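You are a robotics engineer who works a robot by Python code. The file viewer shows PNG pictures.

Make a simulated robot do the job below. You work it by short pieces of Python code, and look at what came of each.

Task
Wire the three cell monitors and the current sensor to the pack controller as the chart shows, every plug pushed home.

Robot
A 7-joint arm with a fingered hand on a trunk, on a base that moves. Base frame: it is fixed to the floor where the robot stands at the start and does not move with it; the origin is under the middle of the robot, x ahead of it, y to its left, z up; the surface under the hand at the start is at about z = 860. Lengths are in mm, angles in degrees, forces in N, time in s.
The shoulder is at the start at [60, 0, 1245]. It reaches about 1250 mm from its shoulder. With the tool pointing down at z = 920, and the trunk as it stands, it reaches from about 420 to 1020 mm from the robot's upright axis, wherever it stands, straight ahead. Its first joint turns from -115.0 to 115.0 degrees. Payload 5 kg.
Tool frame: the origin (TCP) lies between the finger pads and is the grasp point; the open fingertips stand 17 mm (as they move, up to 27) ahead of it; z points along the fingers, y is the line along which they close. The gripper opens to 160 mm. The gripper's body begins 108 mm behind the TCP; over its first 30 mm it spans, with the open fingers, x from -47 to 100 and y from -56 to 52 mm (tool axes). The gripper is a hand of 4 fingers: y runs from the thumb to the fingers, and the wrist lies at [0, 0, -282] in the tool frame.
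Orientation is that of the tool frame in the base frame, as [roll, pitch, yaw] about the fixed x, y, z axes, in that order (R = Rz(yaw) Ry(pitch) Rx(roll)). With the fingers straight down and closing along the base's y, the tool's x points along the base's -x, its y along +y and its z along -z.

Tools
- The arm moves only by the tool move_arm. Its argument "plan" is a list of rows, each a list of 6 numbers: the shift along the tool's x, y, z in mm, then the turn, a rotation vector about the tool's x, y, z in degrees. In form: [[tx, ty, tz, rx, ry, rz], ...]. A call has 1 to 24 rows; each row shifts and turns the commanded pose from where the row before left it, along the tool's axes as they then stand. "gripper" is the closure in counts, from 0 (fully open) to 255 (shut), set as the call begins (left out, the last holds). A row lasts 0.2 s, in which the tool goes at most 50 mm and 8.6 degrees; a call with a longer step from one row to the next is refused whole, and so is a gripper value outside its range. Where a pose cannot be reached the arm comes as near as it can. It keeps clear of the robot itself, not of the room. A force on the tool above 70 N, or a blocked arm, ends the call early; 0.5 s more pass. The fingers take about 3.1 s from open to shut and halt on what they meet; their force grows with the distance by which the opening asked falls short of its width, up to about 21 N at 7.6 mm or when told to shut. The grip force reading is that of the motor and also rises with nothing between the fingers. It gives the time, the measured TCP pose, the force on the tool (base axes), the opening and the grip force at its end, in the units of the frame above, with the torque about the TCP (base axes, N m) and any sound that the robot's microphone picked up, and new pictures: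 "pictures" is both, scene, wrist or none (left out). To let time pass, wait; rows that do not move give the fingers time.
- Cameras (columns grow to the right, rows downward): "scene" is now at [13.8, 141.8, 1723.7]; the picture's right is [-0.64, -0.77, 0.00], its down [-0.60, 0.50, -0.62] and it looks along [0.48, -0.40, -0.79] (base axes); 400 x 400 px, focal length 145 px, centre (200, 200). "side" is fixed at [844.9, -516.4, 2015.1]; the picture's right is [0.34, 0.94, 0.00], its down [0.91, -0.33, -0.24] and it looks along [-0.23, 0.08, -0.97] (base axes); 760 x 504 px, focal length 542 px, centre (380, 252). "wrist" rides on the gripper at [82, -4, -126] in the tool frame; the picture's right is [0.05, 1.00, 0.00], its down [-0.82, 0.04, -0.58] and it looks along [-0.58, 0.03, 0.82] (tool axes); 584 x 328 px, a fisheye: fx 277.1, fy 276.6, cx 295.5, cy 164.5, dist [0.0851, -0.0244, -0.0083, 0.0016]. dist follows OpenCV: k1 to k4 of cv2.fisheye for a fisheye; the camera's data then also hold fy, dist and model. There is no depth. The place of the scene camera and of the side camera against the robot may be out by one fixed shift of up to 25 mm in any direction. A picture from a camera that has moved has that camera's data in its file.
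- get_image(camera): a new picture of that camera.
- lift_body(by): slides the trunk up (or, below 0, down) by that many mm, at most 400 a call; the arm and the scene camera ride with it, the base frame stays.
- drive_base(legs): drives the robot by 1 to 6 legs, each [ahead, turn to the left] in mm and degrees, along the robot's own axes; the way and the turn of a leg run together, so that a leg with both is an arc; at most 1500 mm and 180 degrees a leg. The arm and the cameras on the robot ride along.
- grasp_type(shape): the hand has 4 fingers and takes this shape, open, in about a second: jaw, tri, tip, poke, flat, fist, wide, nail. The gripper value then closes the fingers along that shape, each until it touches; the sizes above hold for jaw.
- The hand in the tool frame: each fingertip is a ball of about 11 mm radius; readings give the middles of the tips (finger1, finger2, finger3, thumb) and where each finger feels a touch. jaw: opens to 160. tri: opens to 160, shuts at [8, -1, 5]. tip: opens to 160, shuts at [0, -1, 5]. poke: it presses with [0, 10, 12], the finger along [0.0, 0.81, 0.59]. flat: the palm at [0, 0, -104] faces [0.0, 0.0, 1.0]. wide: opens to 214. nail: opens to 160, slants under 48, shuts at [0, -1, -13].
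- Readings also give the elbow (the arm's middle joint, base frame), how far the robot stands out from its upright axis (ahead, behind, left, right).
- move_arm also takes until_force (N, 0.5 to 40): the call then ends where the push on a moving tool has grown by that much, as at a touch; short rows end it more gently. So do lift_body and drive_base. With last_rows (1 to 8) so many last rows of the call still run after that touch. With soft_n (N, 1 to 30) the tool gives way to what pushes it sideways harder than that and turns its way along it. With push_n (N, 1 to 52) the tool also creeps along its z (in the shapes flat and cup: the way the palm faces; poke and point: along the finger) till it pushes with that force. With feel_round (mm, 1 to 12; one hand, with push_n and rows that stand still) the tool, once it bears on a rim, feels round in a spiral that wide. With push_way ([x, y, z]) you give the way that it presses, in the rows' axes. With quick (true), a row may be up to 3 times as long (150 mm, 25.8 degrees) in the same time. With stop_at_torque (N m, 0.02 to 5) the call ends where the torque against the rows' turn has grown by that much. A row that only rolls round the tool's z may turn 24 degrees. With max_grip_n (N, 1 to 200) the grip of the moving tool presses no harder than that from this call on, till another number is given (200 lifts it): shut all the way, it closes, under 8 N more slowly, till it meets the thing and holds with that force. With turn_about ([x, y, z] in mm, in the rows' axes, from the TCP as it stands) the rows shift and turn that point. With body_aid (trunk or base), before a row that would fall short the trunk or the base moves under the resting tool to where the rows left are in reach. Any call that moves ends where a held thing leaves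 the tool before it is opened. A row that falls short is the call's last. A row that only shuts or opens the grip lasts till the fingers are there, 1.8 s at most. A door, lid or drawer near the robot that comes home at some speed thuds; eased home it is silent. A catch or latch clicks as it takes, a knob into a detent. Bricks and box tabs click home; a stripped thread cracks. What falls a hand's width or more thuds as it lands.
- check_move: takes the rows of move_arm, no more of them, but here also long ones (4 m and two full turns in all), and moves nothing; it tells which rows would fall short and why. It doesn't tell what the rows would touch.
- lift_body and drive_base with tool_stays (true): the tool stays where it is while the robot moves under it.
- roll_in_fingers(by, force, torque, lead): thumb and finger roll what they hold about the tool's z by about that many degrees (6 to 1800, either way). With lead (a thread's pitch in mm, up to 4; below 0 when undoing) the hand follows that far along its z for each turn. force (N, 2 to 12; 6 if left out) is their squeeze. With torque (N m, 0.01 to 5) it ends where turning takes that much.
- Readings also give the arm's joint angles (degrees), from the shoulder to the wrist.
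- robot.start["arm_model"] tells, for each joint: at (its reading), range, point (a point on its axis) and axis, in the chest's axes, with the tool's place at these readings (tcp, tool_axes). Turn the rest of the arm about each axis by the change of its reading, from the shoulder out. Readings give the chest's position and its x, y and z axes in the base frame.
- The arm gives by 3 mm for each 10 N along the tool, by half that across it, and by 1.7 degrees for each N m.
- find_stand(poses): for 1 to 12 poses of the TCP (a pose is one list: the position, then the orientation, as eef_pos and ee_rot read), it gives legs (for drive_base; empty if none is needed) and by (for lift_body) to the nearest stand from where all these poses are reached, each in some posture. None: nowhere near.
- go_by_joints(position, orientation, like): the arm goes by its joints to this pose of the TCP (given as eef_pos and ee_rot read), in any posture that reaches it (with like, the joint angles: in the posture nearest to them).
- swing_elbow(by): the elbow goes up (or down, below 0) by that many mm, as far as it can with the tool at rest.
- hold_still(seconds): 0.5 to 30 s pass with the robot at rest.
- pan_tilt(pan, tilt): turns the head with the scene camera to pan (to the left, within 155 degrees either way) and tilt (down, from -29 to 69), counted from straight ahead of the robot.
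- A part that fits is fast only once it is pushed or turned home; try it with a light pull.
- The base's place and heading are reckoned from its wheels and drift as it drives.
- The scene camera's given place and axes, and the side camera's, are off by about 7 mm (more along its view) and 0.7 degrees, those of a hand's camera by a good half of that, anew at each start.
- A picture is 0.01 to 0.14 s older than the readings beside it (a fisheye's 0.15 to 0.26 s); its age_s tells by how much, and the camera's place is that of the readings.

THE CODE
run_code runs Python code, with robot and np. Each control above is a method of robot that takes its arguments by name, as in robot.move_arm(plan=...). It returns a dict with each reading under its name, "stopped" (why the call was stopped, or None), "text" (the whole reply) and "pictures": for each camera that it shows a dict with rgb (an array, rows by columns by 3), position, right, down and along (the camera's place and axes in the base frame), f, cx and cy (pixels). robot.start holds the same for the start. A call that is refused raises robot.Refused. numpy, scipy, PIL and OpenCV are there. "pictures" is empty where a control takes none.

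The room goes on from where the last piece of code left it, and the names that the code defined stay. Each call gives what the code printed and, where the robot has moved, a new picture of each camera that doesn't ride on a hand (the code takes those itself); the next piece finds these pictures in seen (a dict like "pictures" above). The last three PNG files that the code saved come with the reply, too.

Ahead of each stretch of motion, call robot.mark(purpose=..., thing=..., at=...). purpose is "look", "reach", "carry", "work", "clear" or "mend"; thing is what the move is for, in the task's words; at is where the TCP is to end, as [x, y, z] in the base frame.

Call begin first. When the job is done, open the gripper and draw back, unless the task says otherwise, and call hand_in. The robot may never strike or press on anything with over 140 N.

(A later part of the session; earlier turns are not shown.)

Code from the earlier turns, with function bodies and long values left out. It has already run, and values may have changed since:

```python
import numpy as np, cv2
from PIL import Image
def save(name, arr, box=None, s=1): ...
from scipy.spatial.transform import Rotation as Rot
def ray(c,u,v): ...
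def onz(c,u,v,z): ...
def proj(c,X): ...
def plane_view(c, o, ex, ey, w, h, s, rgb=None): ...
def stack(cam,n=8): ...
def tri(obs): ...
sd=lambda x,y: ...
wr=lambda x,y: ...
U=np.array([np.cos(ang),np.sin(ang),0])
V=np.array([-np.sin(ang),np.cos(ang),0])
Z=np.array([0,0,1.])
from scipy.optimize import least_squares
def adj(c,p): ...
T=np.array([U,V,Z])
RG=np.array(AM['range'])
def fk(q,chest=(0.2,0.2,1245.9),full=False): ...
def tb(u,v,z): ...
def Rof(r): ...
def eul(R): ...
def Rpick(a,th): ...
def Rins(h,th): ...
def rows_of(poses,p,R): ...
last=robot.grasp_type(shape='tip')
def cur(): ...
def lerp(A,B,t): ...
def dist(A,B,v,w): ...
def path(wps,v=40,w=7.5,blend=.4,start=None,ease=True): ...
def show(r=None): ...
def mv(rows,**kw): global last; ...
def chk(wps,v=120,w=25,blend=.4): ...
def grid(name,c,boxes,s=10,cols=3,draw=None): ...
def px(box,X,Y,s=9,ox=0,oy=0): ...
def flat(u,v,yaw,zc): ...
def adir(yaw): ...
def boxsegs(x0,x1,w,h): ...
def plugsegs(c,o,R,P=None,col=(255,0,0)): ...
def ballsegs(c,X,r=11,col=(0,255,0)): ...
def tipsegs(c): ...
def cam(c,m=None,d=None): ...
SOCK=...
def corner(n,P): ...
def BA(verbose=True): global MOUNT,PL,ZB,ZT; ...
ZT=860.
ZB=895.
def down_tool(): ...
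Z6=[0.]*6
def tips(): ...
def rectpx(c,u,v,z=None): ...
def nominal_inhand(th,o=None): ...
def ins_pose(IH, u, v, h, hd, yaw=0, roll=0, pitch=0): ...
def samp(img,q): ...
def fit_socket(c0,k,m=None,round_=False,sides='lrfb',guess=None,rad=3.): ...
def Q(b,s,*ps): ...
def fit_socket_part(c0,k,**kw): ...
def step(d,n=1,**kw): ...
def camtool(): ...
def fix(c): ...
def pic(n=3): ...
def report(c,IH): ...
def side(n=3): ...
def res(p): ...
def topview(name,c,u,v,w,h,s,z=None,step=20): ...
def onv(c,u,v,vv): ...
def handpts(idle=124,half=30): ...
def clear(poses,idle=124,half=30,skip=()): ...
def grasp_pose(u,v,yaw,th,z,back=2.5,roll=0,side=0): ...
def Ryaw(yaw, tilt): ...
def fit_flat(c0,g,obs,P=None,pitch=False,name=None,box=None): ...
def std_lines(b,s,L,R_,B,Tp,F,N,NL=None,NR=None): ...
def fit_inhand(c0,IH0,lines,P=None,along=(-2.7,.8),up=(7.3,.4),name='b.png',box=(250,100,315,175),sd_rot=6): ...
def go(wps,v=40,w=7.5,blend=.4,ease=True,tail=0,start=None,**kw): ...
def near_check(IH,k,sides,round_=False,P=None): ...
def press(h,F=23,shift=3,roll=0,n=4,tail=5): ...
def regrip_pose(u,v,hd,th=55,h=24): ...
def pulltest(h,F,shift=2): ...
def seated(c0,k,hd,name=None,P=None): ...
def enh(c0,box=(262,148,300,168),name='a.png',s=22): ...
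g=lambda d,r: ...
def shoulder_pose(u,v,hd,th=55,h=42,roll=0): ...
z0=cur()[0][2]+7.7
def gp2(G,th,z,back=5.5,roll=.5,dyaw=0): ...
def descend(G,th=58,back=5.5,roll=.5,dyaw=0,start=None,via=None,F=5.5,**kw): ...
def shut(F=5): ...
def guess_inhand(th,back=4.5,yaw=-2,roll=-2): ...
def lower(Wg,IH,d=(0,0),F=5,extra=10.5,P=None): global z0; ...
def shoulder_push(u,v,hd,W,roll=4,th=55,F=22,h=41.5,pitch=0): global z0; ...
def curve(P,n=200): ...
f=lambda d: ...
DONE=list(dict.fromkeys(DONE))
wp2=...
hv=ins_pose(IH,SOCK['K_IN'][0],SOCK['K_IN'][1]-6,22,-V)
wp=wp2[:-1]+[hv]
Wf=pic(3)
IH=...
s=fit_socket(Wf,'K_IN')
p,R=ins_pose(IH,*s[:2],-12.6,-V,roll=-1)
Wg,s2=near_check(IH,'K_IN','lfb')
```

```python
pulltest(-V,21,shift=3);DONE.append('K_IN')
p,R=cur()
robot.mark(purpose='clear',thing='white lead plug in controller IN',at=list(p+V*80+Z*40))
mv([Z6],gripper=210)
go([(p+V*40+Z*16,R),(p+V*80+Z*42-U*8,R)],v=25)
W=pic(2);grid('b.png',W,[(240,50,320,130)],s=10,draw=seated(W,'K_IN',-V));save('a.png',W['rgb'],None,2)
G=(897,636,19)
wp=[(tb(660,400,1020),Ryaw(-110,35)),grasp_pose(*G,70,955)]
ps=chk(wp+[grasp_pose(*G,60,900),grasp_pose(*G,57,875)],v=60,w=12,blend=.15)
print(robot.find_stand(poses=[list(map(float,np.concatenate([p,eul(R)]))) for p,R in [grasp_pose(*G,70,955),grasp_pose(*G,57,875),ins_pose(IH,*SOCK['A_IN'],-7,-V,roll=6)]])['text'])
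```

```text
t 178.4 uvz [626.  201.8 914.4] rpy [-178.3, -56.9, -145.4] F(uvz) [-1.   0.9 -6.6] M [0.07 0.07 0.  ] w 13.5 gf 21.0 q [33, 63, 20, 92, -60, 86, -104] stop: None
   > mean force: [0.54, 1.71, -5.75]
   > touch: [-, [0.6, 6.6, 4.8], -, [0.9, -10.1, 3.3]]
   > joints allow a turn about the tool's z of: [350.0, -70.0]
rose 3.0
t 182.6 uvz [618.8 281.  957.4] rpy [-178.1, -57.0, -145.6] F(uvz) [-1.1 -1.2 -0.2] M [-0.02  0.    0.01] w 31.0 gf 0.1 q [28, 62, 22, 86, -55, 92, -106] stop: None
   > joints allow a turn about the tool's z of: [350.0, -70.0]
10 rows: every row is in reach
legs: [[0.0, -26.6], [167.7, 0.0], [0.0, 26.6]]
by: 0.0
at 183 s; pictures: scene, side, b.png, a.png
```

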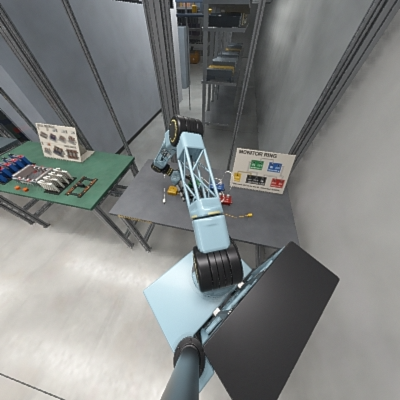

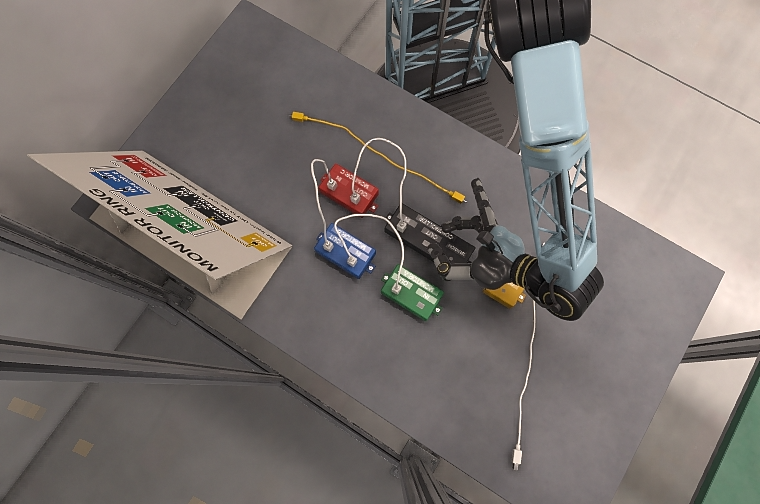

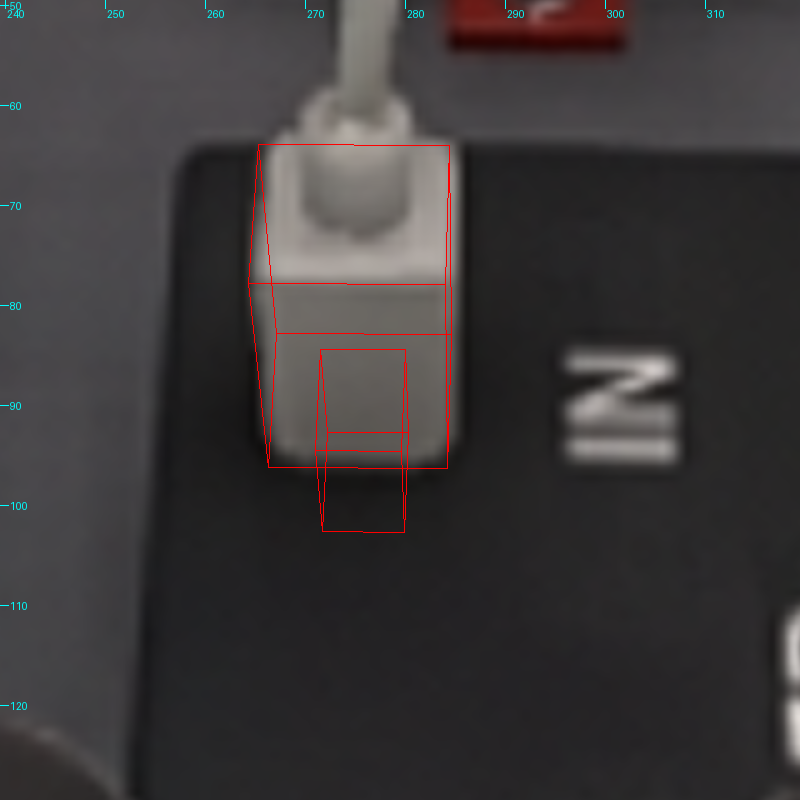

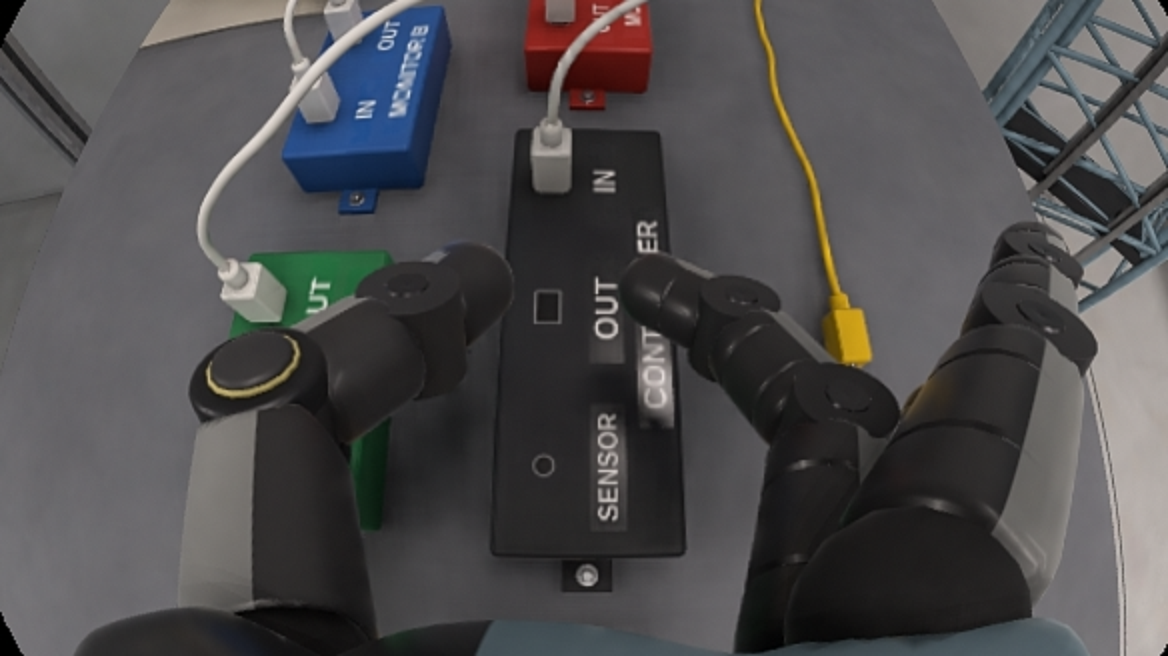

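```python
fit_socket(W,'K_OUT');fit_socket(W,'K_S','size',round_=True)
def ik(p,R,q,chest=None):
    ch=np.array(last['chest position']) if chest is None else chest;q=np.array(q,float)
    def res(x):
        a,B=fk(x,ch);return np.concatenate([a-p,np.degrees(Rot.from_matrix(B.T@R).as_rotvec())*4,(x-q)*.01])
    s=least_squares(res,np.clip(q,RG[:,0]+.1,RG[:,1]-.1),bounds=(RG[:,0],RG[:,1]));return s.x.round(),np.linalg.norm(s.fun[:6]).round(1)
q=last['joint angles'];print(last['chest position'])
IHn=guess_inhand(56,5,-4)
for nm,P_ in [('pre',grasp_pose(*G,70,955)),('pre66',grasp_pose(*G,64,940)),('pick',grasp_pose(*G,57,875)),('A_IN hover',ins_pose(IHn,*SOCK['A_IN'],24,-V,roll=4)),('A_IN',ins_pose(IHn,*SOCK['A_IN'],-7,-V,roll=4)),('S FL',ins_pose(IHn,*SOCK['S'],-7,-V))]:print(nm,ik(*P_,q))
ps=chk(wp+[grasp_pose(*G,57,875),(tb(870,600,950),Ryaw(-155,-22)),(tb(800,460,985),Ryaw(-125,15)),(tb(755,350,975),Ryaw(-95,48)),ins_pose(IHn,*SOCK['A_IN'],-7,-V,roll=4)],v=60,w=12,blend=.1)
```

```text
K_OUT [628.3  255.55] score 27.3
K_S [628.22 318.43   3.59   3.77] score 25.0
[-0.3, -1.0, 1246.4]
pre (array([ 24.,  78.,  30.,  32., -41.,  57., -60.]), np.float64(0.0))
pre66 (array([ 25.,  74.,  25.,  44., -44.,  44., -52.]), np.float64(0.0))
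pick (array([ 21.,  74.,  14.,  52., -46.,  28., -41.]), np.float64(0.0))
A_IN hover (array([  26.,   78.,   21.,   47.,  -56.,  106., -133.]), np.float64(0.0))
A_IN (array([  25.,   80.,   20.,   45.,  -57.,  105., -132.]), np.float64(0.0))
S FL (array([  16.,   78.,   24.,   51.,  -51.,  107., -117.]), np.float64(0.0))
20 rows: every row is in reach
at 183 s; pictures: scene, side
```

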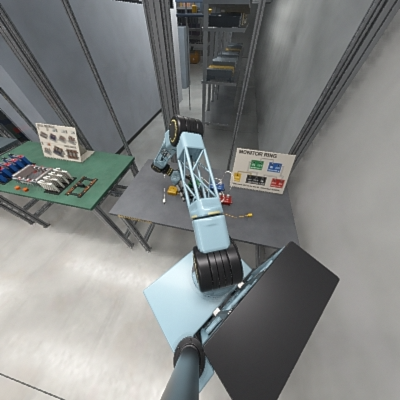

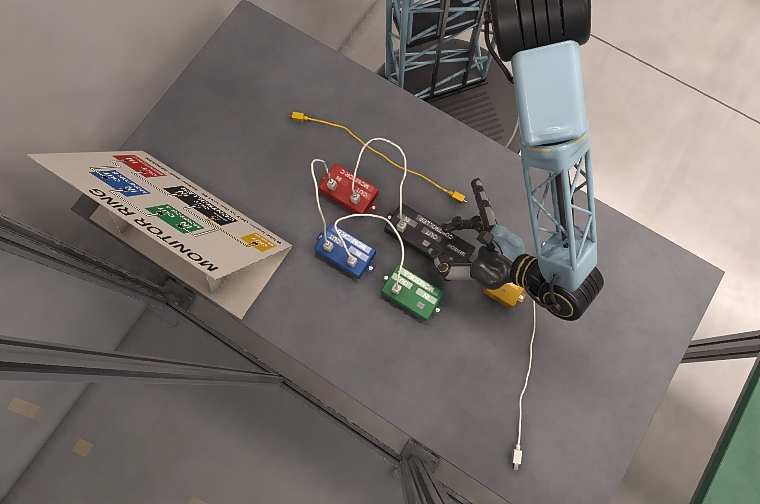

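```python
robot.mark(purpose='reach',thing='white lead plug for monitor A IN',at=list(grasp_pose(*G,57,875)[0]))
wp=[(tb(650,390,1015),Ryaw(-108,38)),(tb(780,540,1010),Ryaw(-140,0)),grasp_pose(*G,67,950)]
chk(wp,v=60,w=12);clear(path(wp))
go(wp,v=40,w=8)
W=pic(3);save('a.png',W['rgb'],None,2);topview('c.png',cam(W),G[0],G[1],80,80,10,z=ZT+14.7,step=10)
```

```text
9 rows: every row is in reach
clearance: {}
t 186.1 uvz [892.1 635.9 955.5] rpy [179.8, 22.6, 146.0] F(uvz) [ 0.  -0.8 -0.5] M [-0.   -0.02 -0.04] w 31.0 gf 0.0 q [24, 75, 24, 38, -37, 50, -58] stop: None
   > joints allow a turn about the tool's z of: [250.0, -120.0]
at 186 s; pictures: scene, side, a.png, c.png
```

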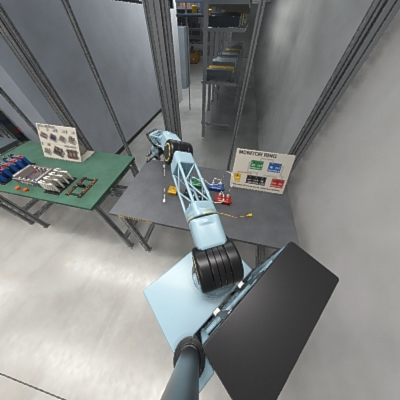

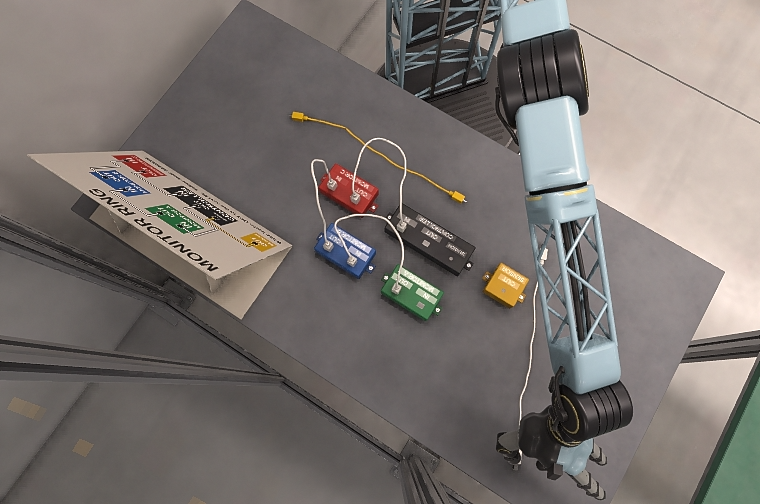

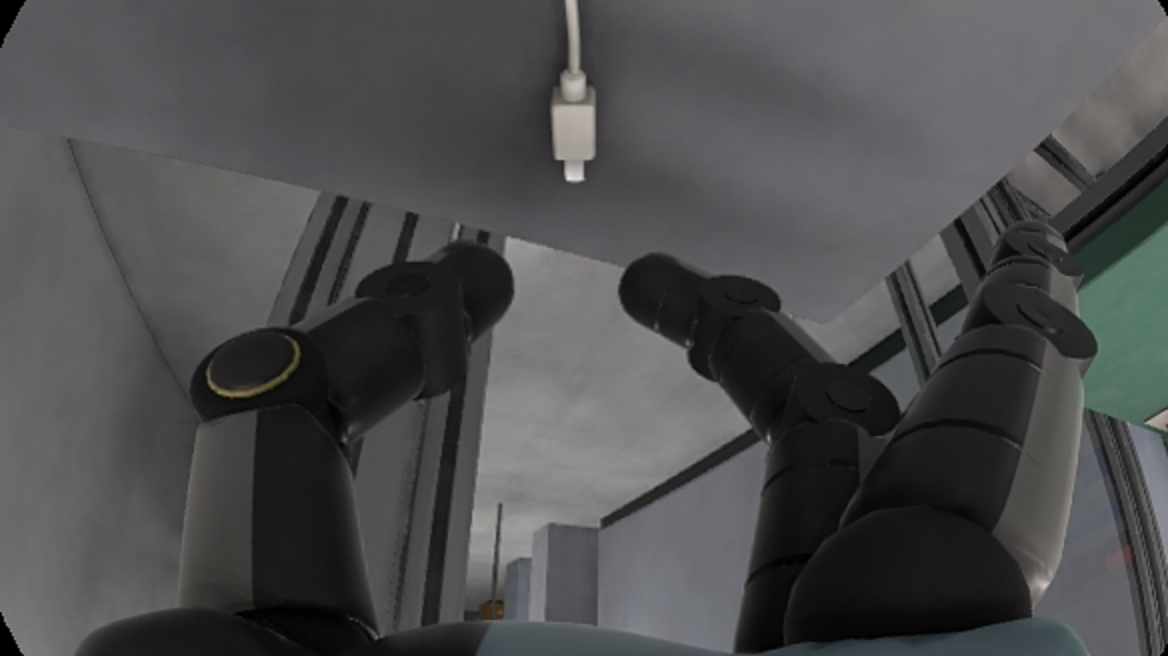

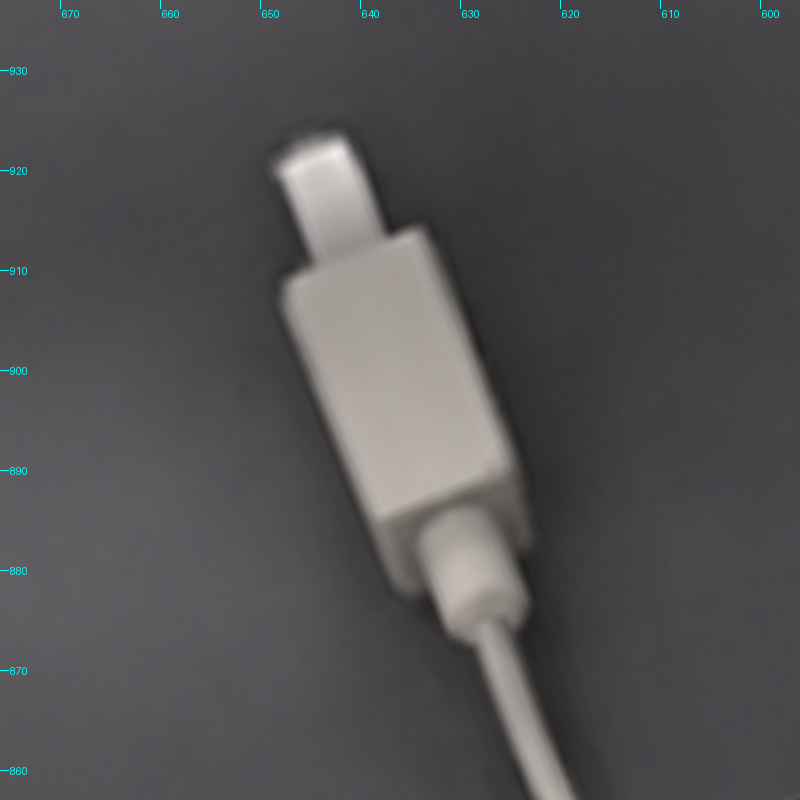

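```python
G=(899.7,636.25,21.8)
Wd=descend(G,th=57,dyaw=5,back=6,start=W['tcp'])
```

```text
t 187.2 uvz [891.9 633.1 880.7] rpy [-179.4, 33.2, 155.1] F(uvz) [ 0.4 -0.3 -0.3] M [ 0.03 -0.03 -0.01] w 31.0 gf 0.0 q [24, 74, 16, 54, -44, 24, -53] stop: None
   > joints allow a turn about the tool's z of: [280.0, -130.0]
t 188.3 uvz [893.3 632.4 878.4] rpy [-179.2, 33.3, 155.2] F(uvz) [-0.8 -1.5  5.5] M [-0.17 -0.06 -0.04] w 27.8 gf 0.0 q [24, 74, 16, 54, -44, 25, -52] stop: None
   > mean force: [-0.72, -0.28, 4.11]
   > touch: [-, -, -, [8.3, -29.5, 17.3]]
   > joints allow a turn about the tool's z of: [280.0, -130.0]
tips tool [[29.7, 122.3, -12.5], [0.5, 21.2, 5.1], [-30.3, 118.8, -9.7], [0.3, -26.3, 4.5]] heights [11.5, 14.0, 42.2, 15.2]
touch [None, None, None, [8.3, -29.5, 17.3]]
at 188 s; pictures: scene, side, a.png
```

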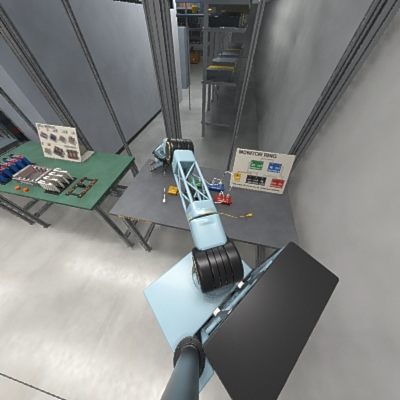

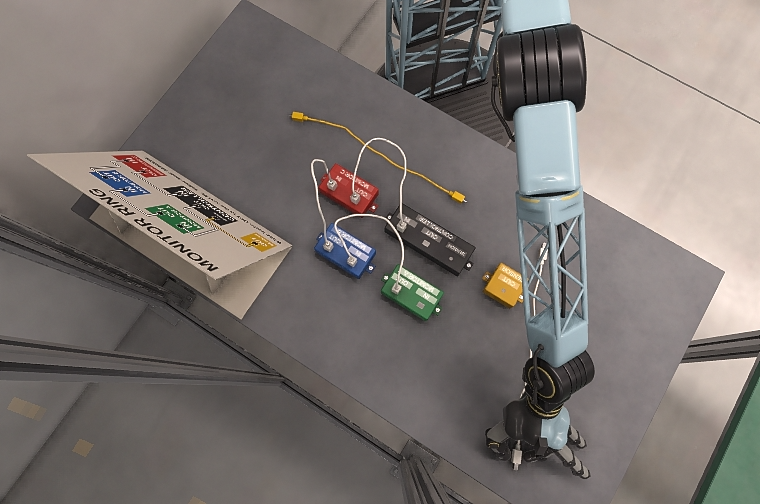

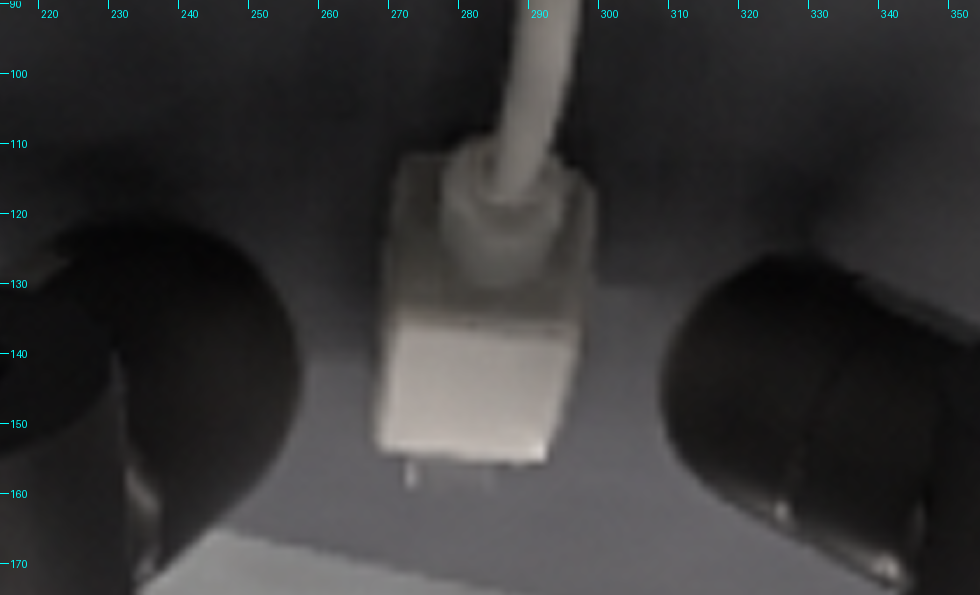

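```python
shut()
p,R=cur();IH=guess_inhand(56.5,4.5,-5)
hv=ins_pose(IH,SOCK['A_IN'][0],SOCK['A_IN'][1]-6,22,-V,roll=3)
robot.mark(purpose='carry',thing='white lead plug to monitor A IN',at=list(hv[0]))
wp=[(tb(860,605,950),Ryaw(-150,-24)),(tb(795,470,995),Ryaw(-122,15)),(tb(755,355,975),Ryaw(-95,48)),hv]
go([(p+Z*20-U*4,R)],v=10);tips()
if last['width']>9:
    chk(wp,v=60,w=12);clear(path(wp),94,19)
    go(wp,v=30,w=7.5,tail=1);tips()
Wf=pic(3);save('c.png',Wf['rgb'],None,2);grid('b.png',Wf,[(245,100,320,190)],s=11);enh(Wf)
```

```text
t 190.0 uvz [891.4 635.9 879.2] rpy [-180.0, 33.1, 154.9] F(uvz) [-1.7  0.4  4.9] M [0.24 0.25 0.03] w 12.5 gf 21.2 q [24, 74, 17, 54, -44, 25, -53] stop: None
   > touch: [[34.7, 114.5, -0.3], [0.5, 5.5, 5.0], -, [-0.4, -10.8, 4.0]]
   > joints allow a turn about the tool's z of: [280.0, -130.0]
t 191.3 uvz [887.2 632.7 896.7] rpy [-179.4, 33.4, 154.8] F(uvz) [-0.1 -0.   0.2] M [0.   0.   0.01] w 12.2 gf 9.7 q [24, 72, 16, 56, -44, 25, -52] stop: None
   > touch: [-, [0.3, 6.1, 4.9], -, [-0.8, -10.3, 4.6]]
   > joints allow a turn about the tool's z of: [280.0, -130.0]
tips tool [[29.2, 107.1, -0.5], [0.1, 14.4, 5.8], [-30.5, 93.8, 4.3], [0.0, -20.3, 4.2]] heights [20.5, 32.1, 49.5, 33.8]
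touch [None, [0.3, 6.1, 4.9], None, [-0.8, -10.3, 4.6]]
10 rows: every row is in reach
clearance: {'K': (29, 16, [-30.0, 94.0, 5.0]), 'A': (35, 16, [0.0, -23.0, 7.0]), 'A_OUT': (42, 16, [0.0, -23.0, 7.0]), 'table': (20, 0, [30.0, 94.0, 5.0])}
t 195.4 uvz [750.4 322.8 949.3] rpy [165.1, -56.0, -132.1] F(uvz) [-0.5 -0.1 -0.9] M [ 0.01 -0.01  0.01] w 11.7 gf 9.0 q [25, 78, 19, 47, -55, 105, -133] stop: None
   > touch: [-, [0.2, 6.7, 5.5], -, [-1.2, -8.7, 4.7]]
   > joints allow a turn about the tool's z of: [340.0, -40.0]
tips tool [[29.8, 95.5, 3.4], [0.1, 14.4, 5.8], [-30.0, 92.7, 4.6], [0.0, -18.6, 4.2]] heights [126.3, 88.7, 75.7, 84.8]
touch [None, [0.2, 6.7, 5.5], None, [-1.2, -8.7, 4.7]]
at 195 s; pictures: scene, side, c.png, b.png, a.png
```

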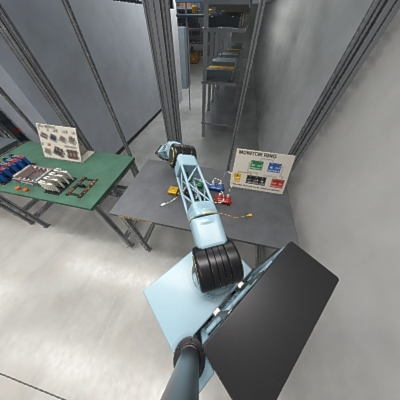

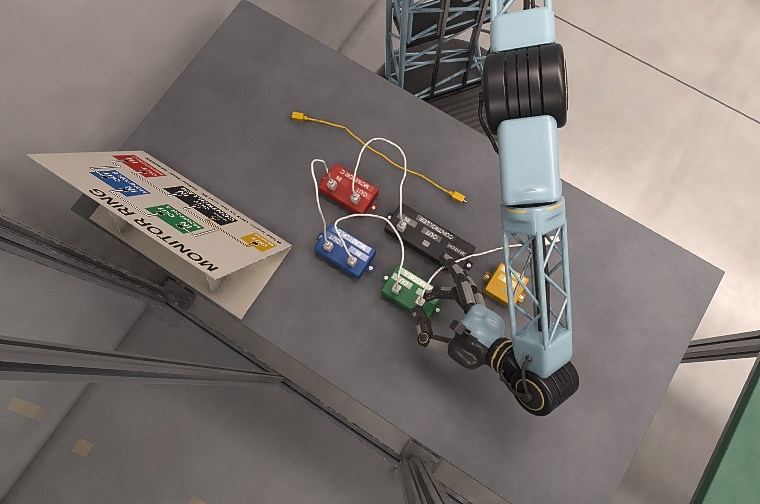

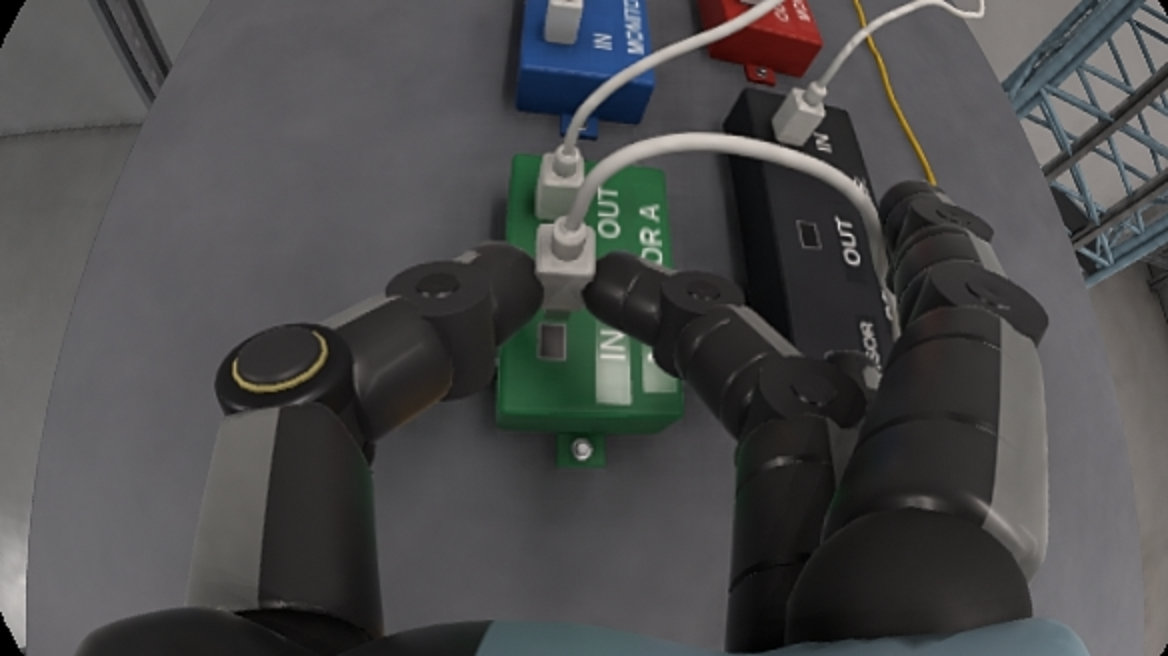

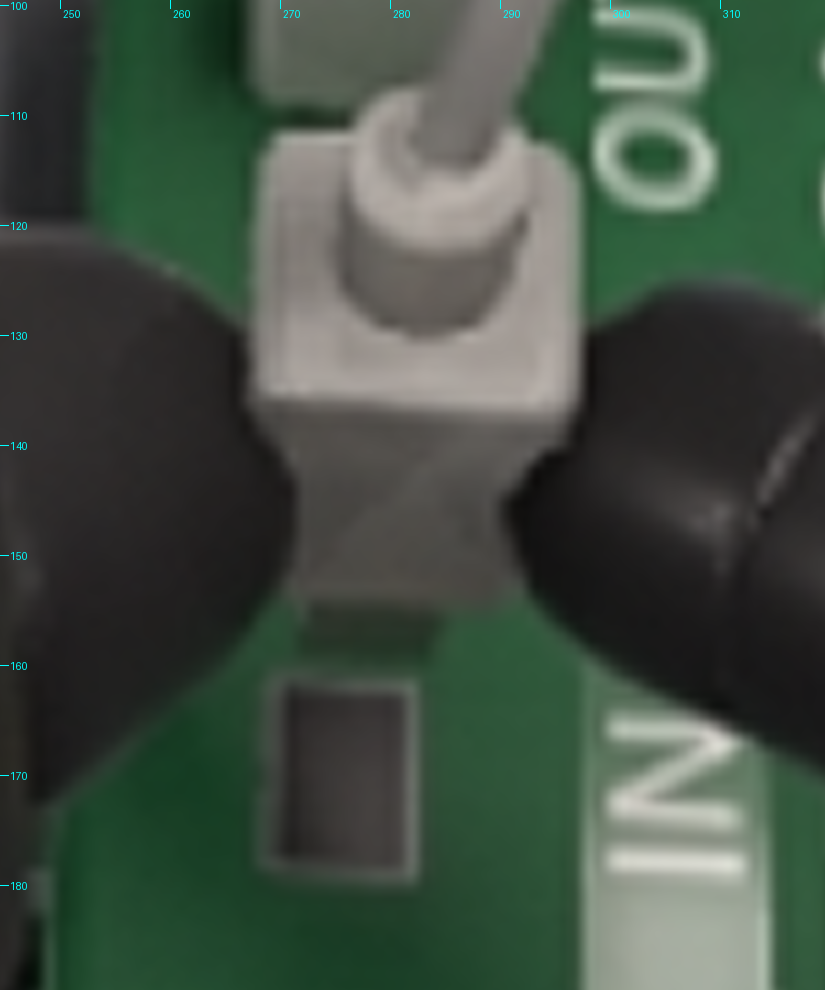

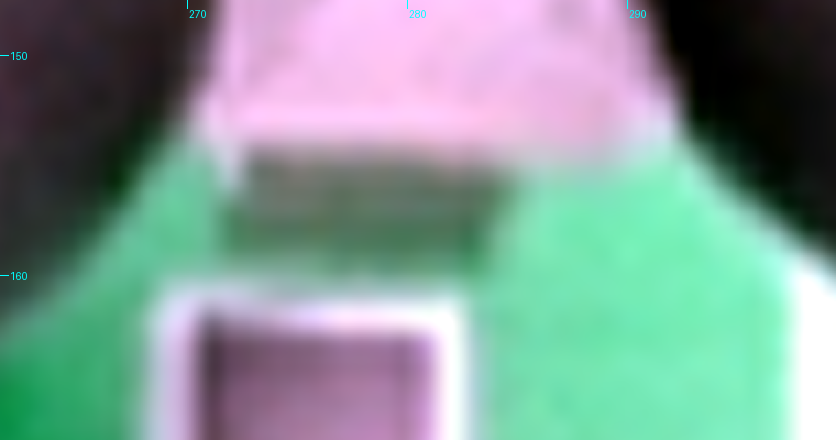

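```python
IH=fit_inhand(Wf,IH,std_lines((245,100),11,[(257,190),(251,380)],[(583,200),(579,390)],[(295,128),(545,141)],[(290,400),(540,414)],[(320,602),(480,610)],[(320,657),(410,662)],[(298,643)],[(437,640)]),along=(-4.0,.8),up=(7.3,.5),name='c.png')
report(Wf,IH);s=fit_socket(Wf,'A_IN')
for roll in np.arange(1,6.1,.5):
    p,R=ins_pose(IH,*s[:2],-7.7,-V,roll=roll);idl=T@(p+R@np.array([-30,93.5,5]))-[0,0,ZB]
    if idl[2]>10.6:break
print(roll,'idle at catch',idl.round(1),'thumb ball',(T@(p+R@np.array([0,-24,9.8]))-[0,0,ZB]).round(1))
go([ins_pose(IH,s[0]-.2,s[1],3,-V,roll=roll)],v=10,w=3,tail=2,start=Wf['tcp']);tips()
Wg,s2=near_check(IH,'A_IN','lfb');enh(Wg,(262,150,300,172),'a.png')
```

```text
turn [0.6 0.1 0.4] res [-1.3 -0.2  1.5  0.2 -0.2  0.7 -0.  -0.1 -0.7 -0.7  0.4  0.2 -1.2  1.2] theta 56.5 nose tip [-19.8  -4.2  26.6] pinch in plug frame [-3.1 -0.7  7. ]
nose tip [749.9 311.5 918.2] height over top 24.6 axis lean (u,v) deg [-3.7 -0.3] yaw 0.6
A_IN [748.44 315.62] score 14.9
4.5 idle at catch [653.1 341.6  11. ] thumb ball [772.1 318.1  14.6]
t 196.8 uvz [748.6 326.8 928.8] rpy [164.2, -55.5, -130.9] F(uvz) [-0.2 -0.7  0.4] M [ 0.02  0.01 -0.02] w 11.7 gf 9.3 q [25, 80, 19, 46, -55, 104, -134] stop: None
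   > mean force: [-0.41, -0.15, -0.31]
   > touch: [-, [0.8, 7.3, 5.7], -, [0.4, -8.1, 5.1]]
   > joints allow a turn about the tool's z of: [330.0, -40.0]
tips tool [[29.7, 93.9, 4.8], [0.1, 14.4, 5.8], [-30.1, 94.7, 5.6], [0.0, -18.6, 4.2]] heights [105.5, 68.3, 55.9, 64.0]
touch [None, [0.8, 7.3, 5.7], None, [0.4, -8.1, 5.1]]
nose tip [747.6 315.4 896.7] height over top 3.1 axis lean (u,v) deg [-4.3  0.1] yaw 0.2
A_IN [747.57 314.84] score 6.0
at 197 s; pictures: scene, side, c.png, b.png, a.png
```

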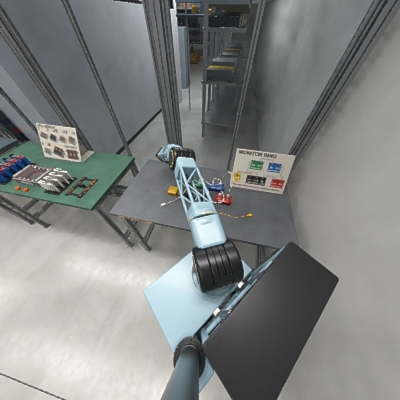

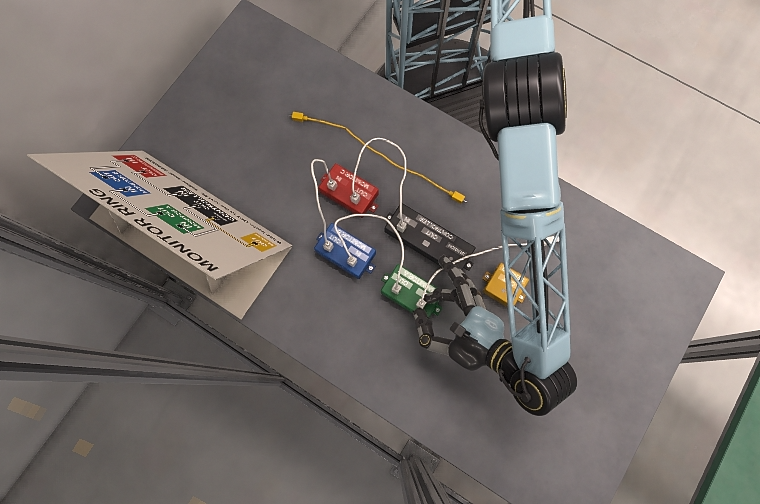

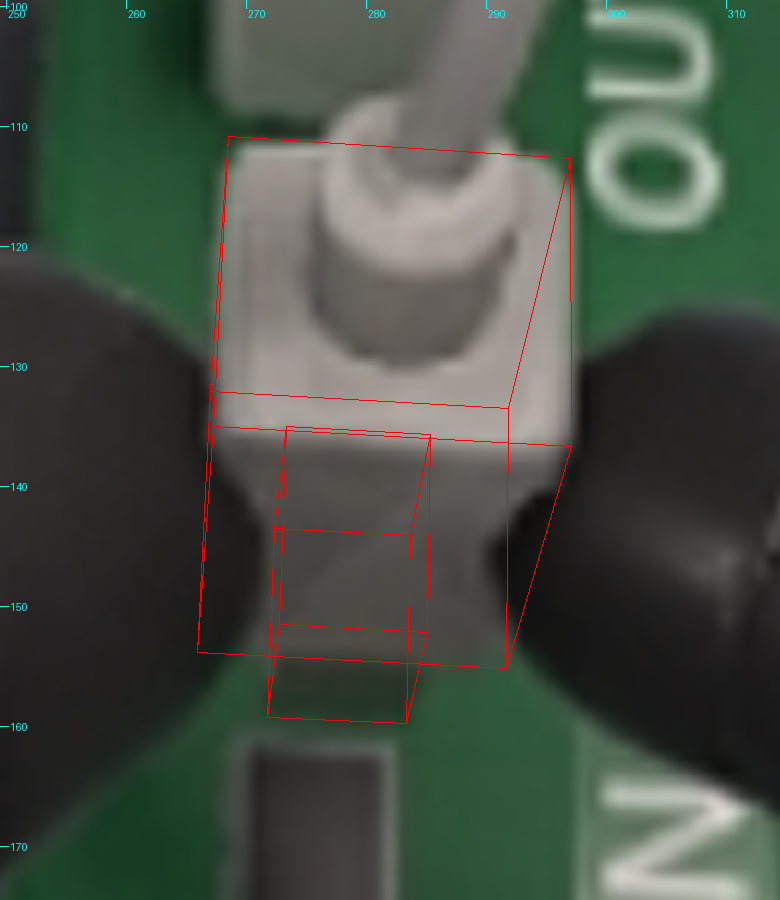

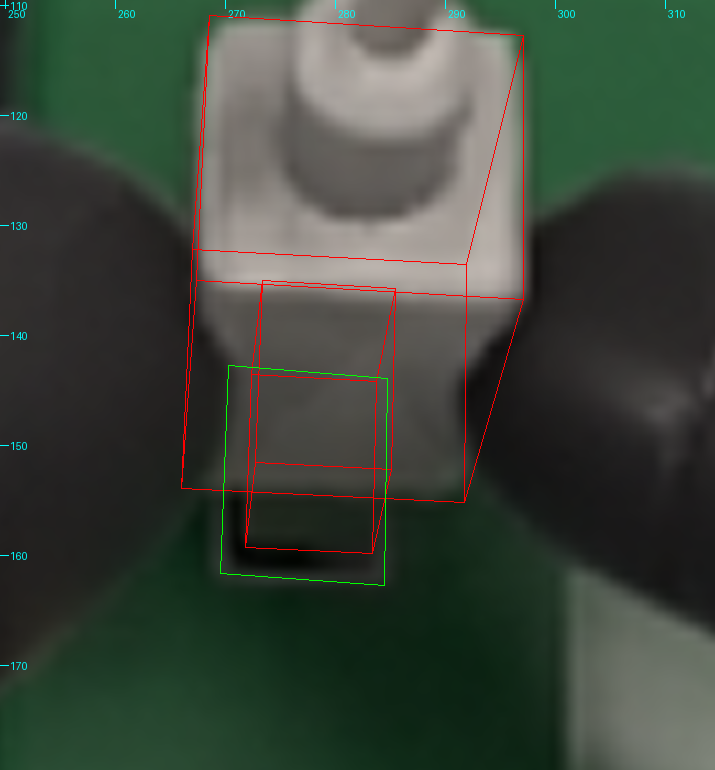

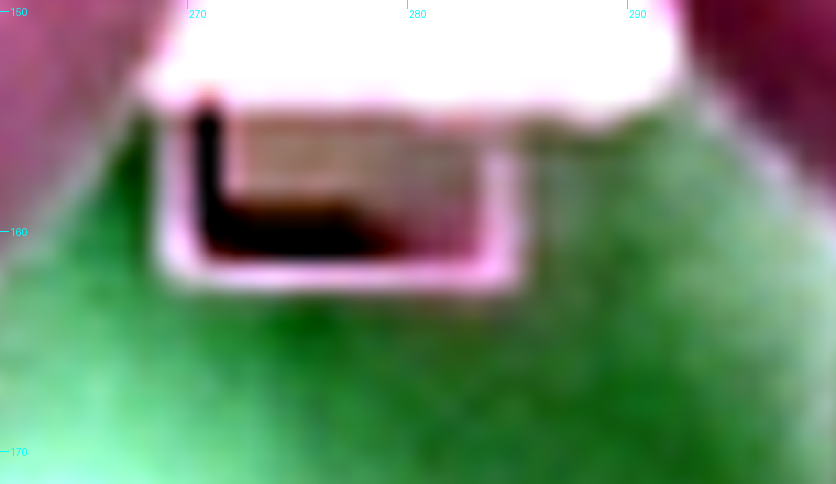

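```python
robot.mark(purpose='work',thing='white lead plug into monitor A IN',at=list(cur()[0]-Z*11))
W=lower(Wg,IH,(0,-.6),F=6)
```

```text
t 199.2 uvz [748.  326.9 919.4] rpy [164.2, -55.5, -130.9] F(uvz) [-0.8 -0.6  0.2] M [-0.04 -0.02 -0.03] w 11.7 gf 21.3 q [25, 80, 18, 45, -55, 104, -134] stop: stopped in row 9: the force on the tool changed by as much as was asked; the commanded pose now lies on the row's line, as far along as the tool got
   > touch: [-, [-0.9, 6.6, 5.4], -, [-0.1, -9.3, 3.8]]
   > joints allow a turn about the tool's z of: [330.0, -40.0]
   > stopped in row 9: the force on the tool changed by as much as was asked; the commanded pose now lies on the row's line, as far along as the tool got
depth 5.7
tips tool [[30.1, 94.7, 4.1], [0.1, 14.4, 5.8], [-30.1, 94.7, 5.6], [0.0, -18.6, 4.2]] heights [97.0, 58.9, 46.5, 54.6]
touch [None, [-0.9, 6.6, 5.4], None, [-0.1, -9.3, 3.8]]
at 199 s; pictures: scene, side, b.png
```

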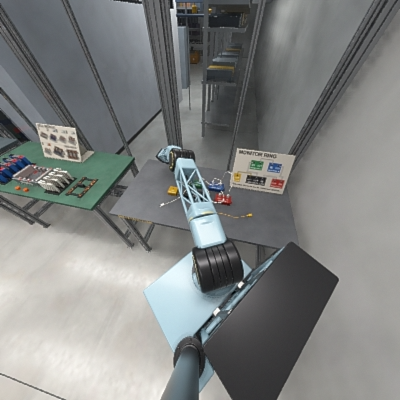

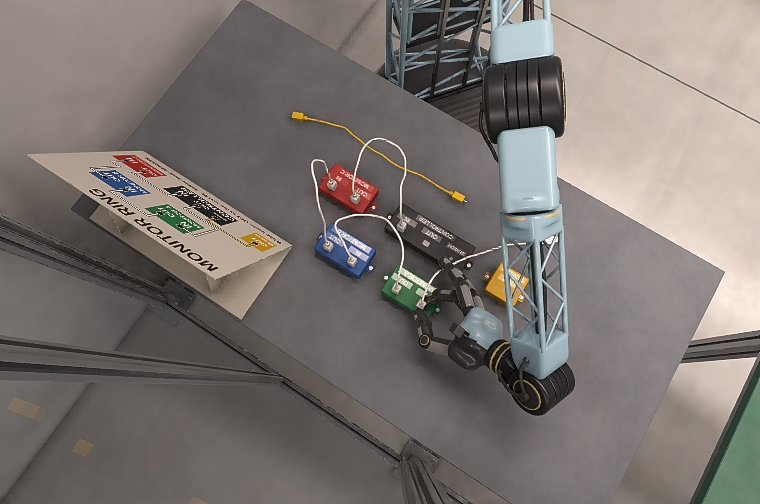

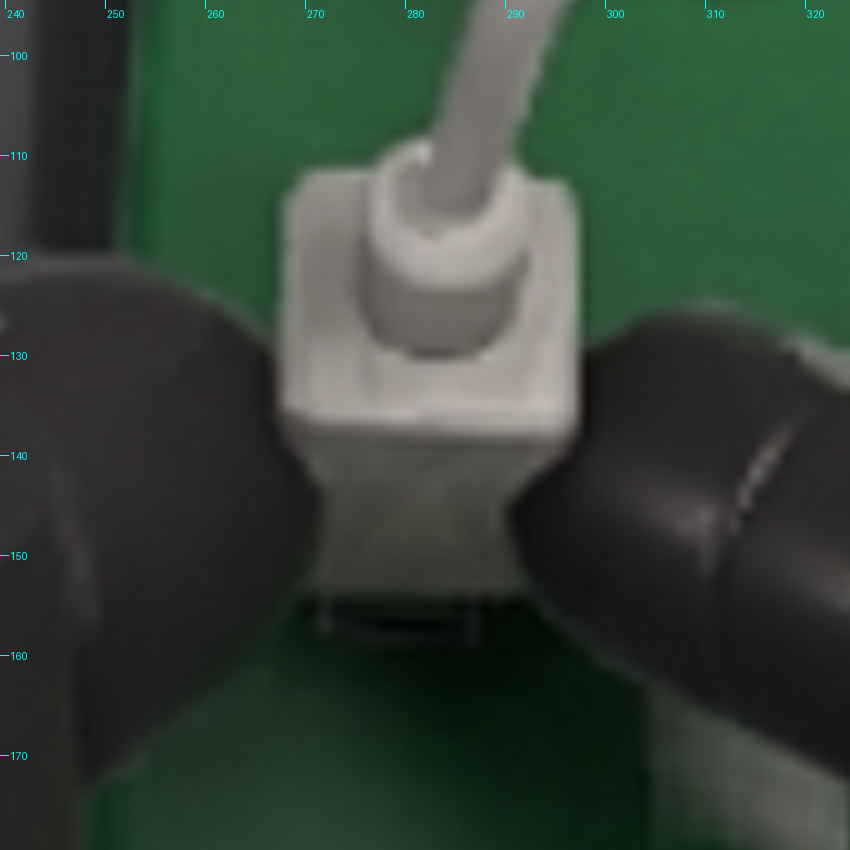

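```python
W=shoulder_push(747.8,315.2,-V,W)
```

```text
t 201.7 uvz [747.9 320.9 939.5] rpy [173.2, -54.8, -136.8] F(uvz) [-0.1 -0.2  0.8] M [ 0.01 -0.01  0.  ] w 23.5 gf 0.0 q [26, 74, 18, 55, -56, 98, -128] stop: None
   > joints allow a turn about the tool's z of: [340.0, -40.0]
t 203.2 uvz [748.1 321.2 939.2] rpy [173.0, -55.0, -136.5] F(uvz) [1.  0.3 0.9] M [-0.02 -0.03 -0.01] w 8.3 gf 7.5 q [26, 75, 18, 55, -56, 98, -128] stop: None
   > mean force: [-0.25, -0.1, 0.0]
   > touch: [-, [-1.3, 4.4, 3.8], -, [-2.3, -5.4, 5.1]]
   > joints allow a turn about the tool's z of: [340.0, -40.0]
tips tool [[29.9, 113.9, -6.0], [0.7, 12.6, 4.8], [-30.0, 114.3, -5.6], [-0.2, -16.1, 2.6]] heights [115.5, 78.3, 66.2, 76.8]
touch [None, [-1.3, 4.4, 3.8], None, [-2.3, -5.4, 5.1]]
t 204.7 uvz [747.3 318.3 928.6] rpy [173.8, -55.1, -137.2] F(uvz) [ 1.2 -1.3 22.5] M [-0.04 -0.1  -0.02] w 9.1 gf 15.7 q [25, 76, 18, 54, -56, 98, -128] stop: None
   > mean force: [0.36, -1.19, 14.77]
   > touch: [-, [-1.7, 4.4, 4.8], -, [-3.1, -7.9, 5.9]]
   > joints allow a turn about the tool's z of: [340.0, -50.0]
   > heard: snap
tips tool [[29.6, 97.6, 3.4], [0.7, 12.6, 4.8], [-29.8, 95.0, 4.3], [0.4, -15.5, 2.7]] heights [97.4, 67.6, 48.0, 66.8]
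touch [None, [-1.7, 4.4, 4.8], None, [-3.1, -7.9, 5.9]]
depth 10.6
at 205 s; pictures: scene, side, a.png, b.png
```

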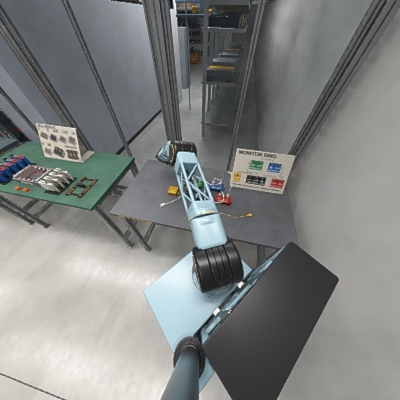

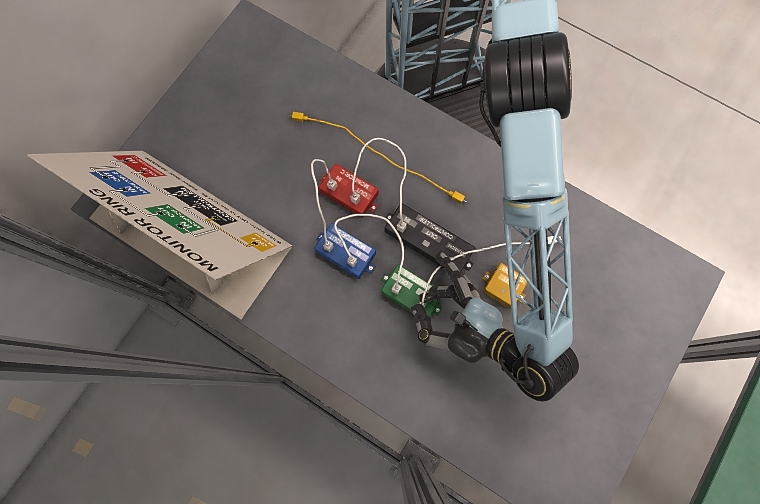

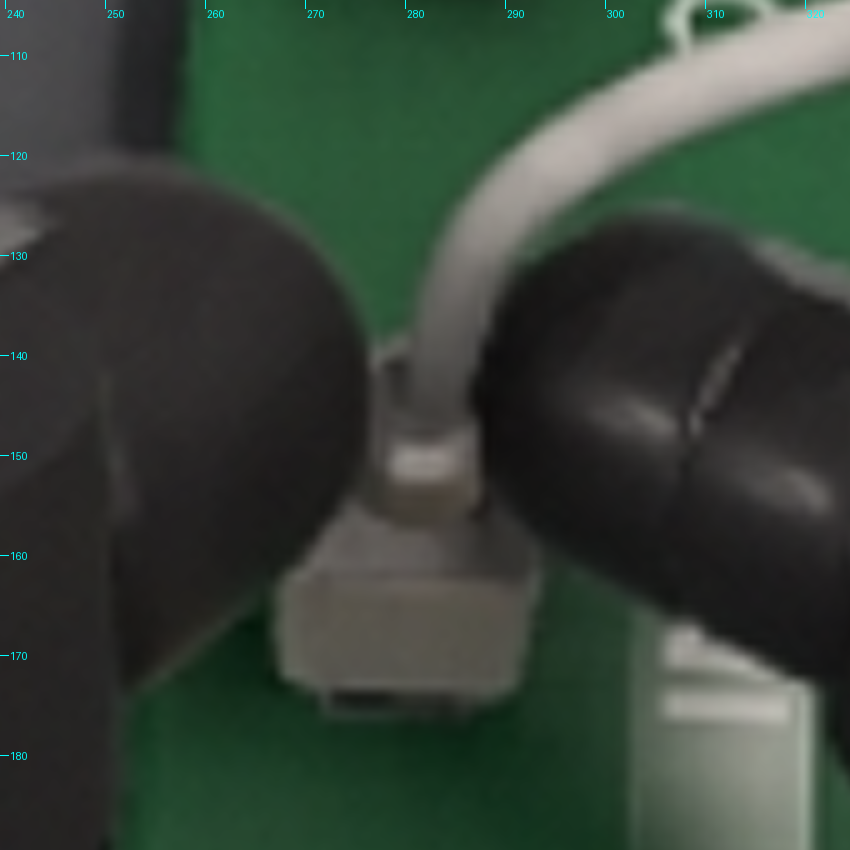

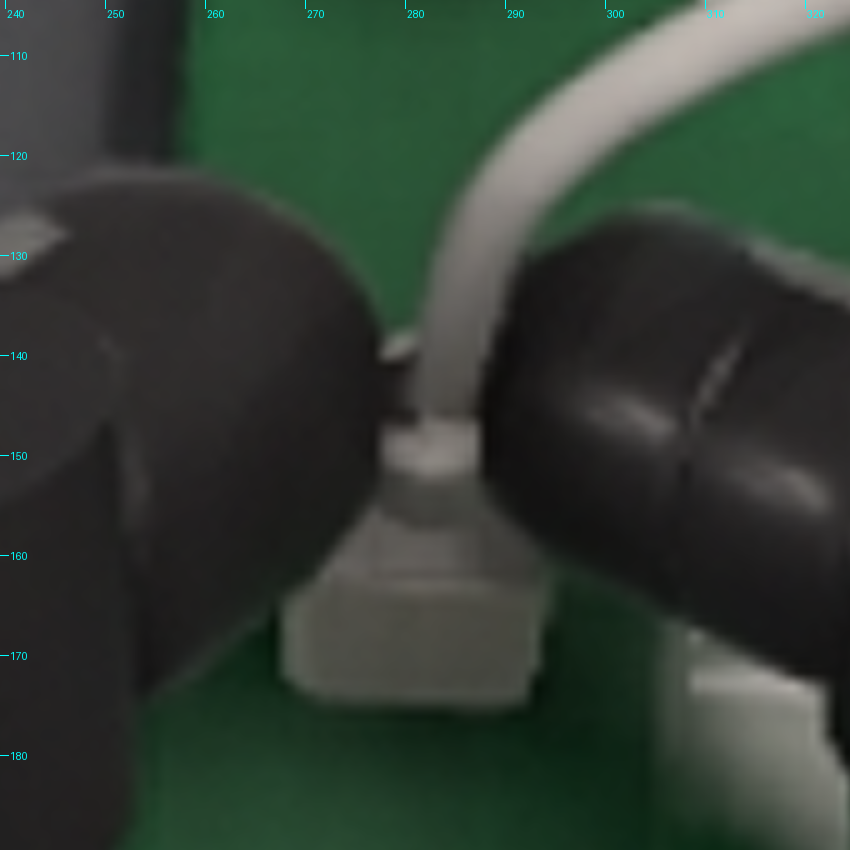

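```python
import inspect
DONE.append('A_IN')
p,R=cur()
robot.mark(purpose='clear',thing='plug in monitor A IN',at=[float(x) for x in p+V*68+Z*50])
step(Z*10,2,gripper=210)
tips()
S=side(4)
topview('a.png',S,600,350,520,440,2.2,z=ZT+14,step=20)
W=pic(2);save('b.png',W) if False else Image.fromarray(W['rgb']).resize((1168,656),Image.LANCZOS).save('b.png')
```

```text
t 205.6 uvz [747.8 319.  930.6] rpy [173.1, -54.8, -136.5] F(uvz) [-0.2  0.4  0. ] M [-0.02  0.02 -0.02] w 29.6 gf 0.1 q [26, 75, 18, 55, -56, 98, -128] stop: None
   > joints allow a turn about the tool's z of: [340.0, -50.0]
tips tool [[29.3, 124.7, -14.0], [-0.8, 24.8, 6.1], [-30.1, 121.5, -11.6], [0.4, -28.2, 3.9]] heights [111.6, 68.6, 61.5, 67.1]
at 206 s; pictures: scene, side, a.png, b.png
```

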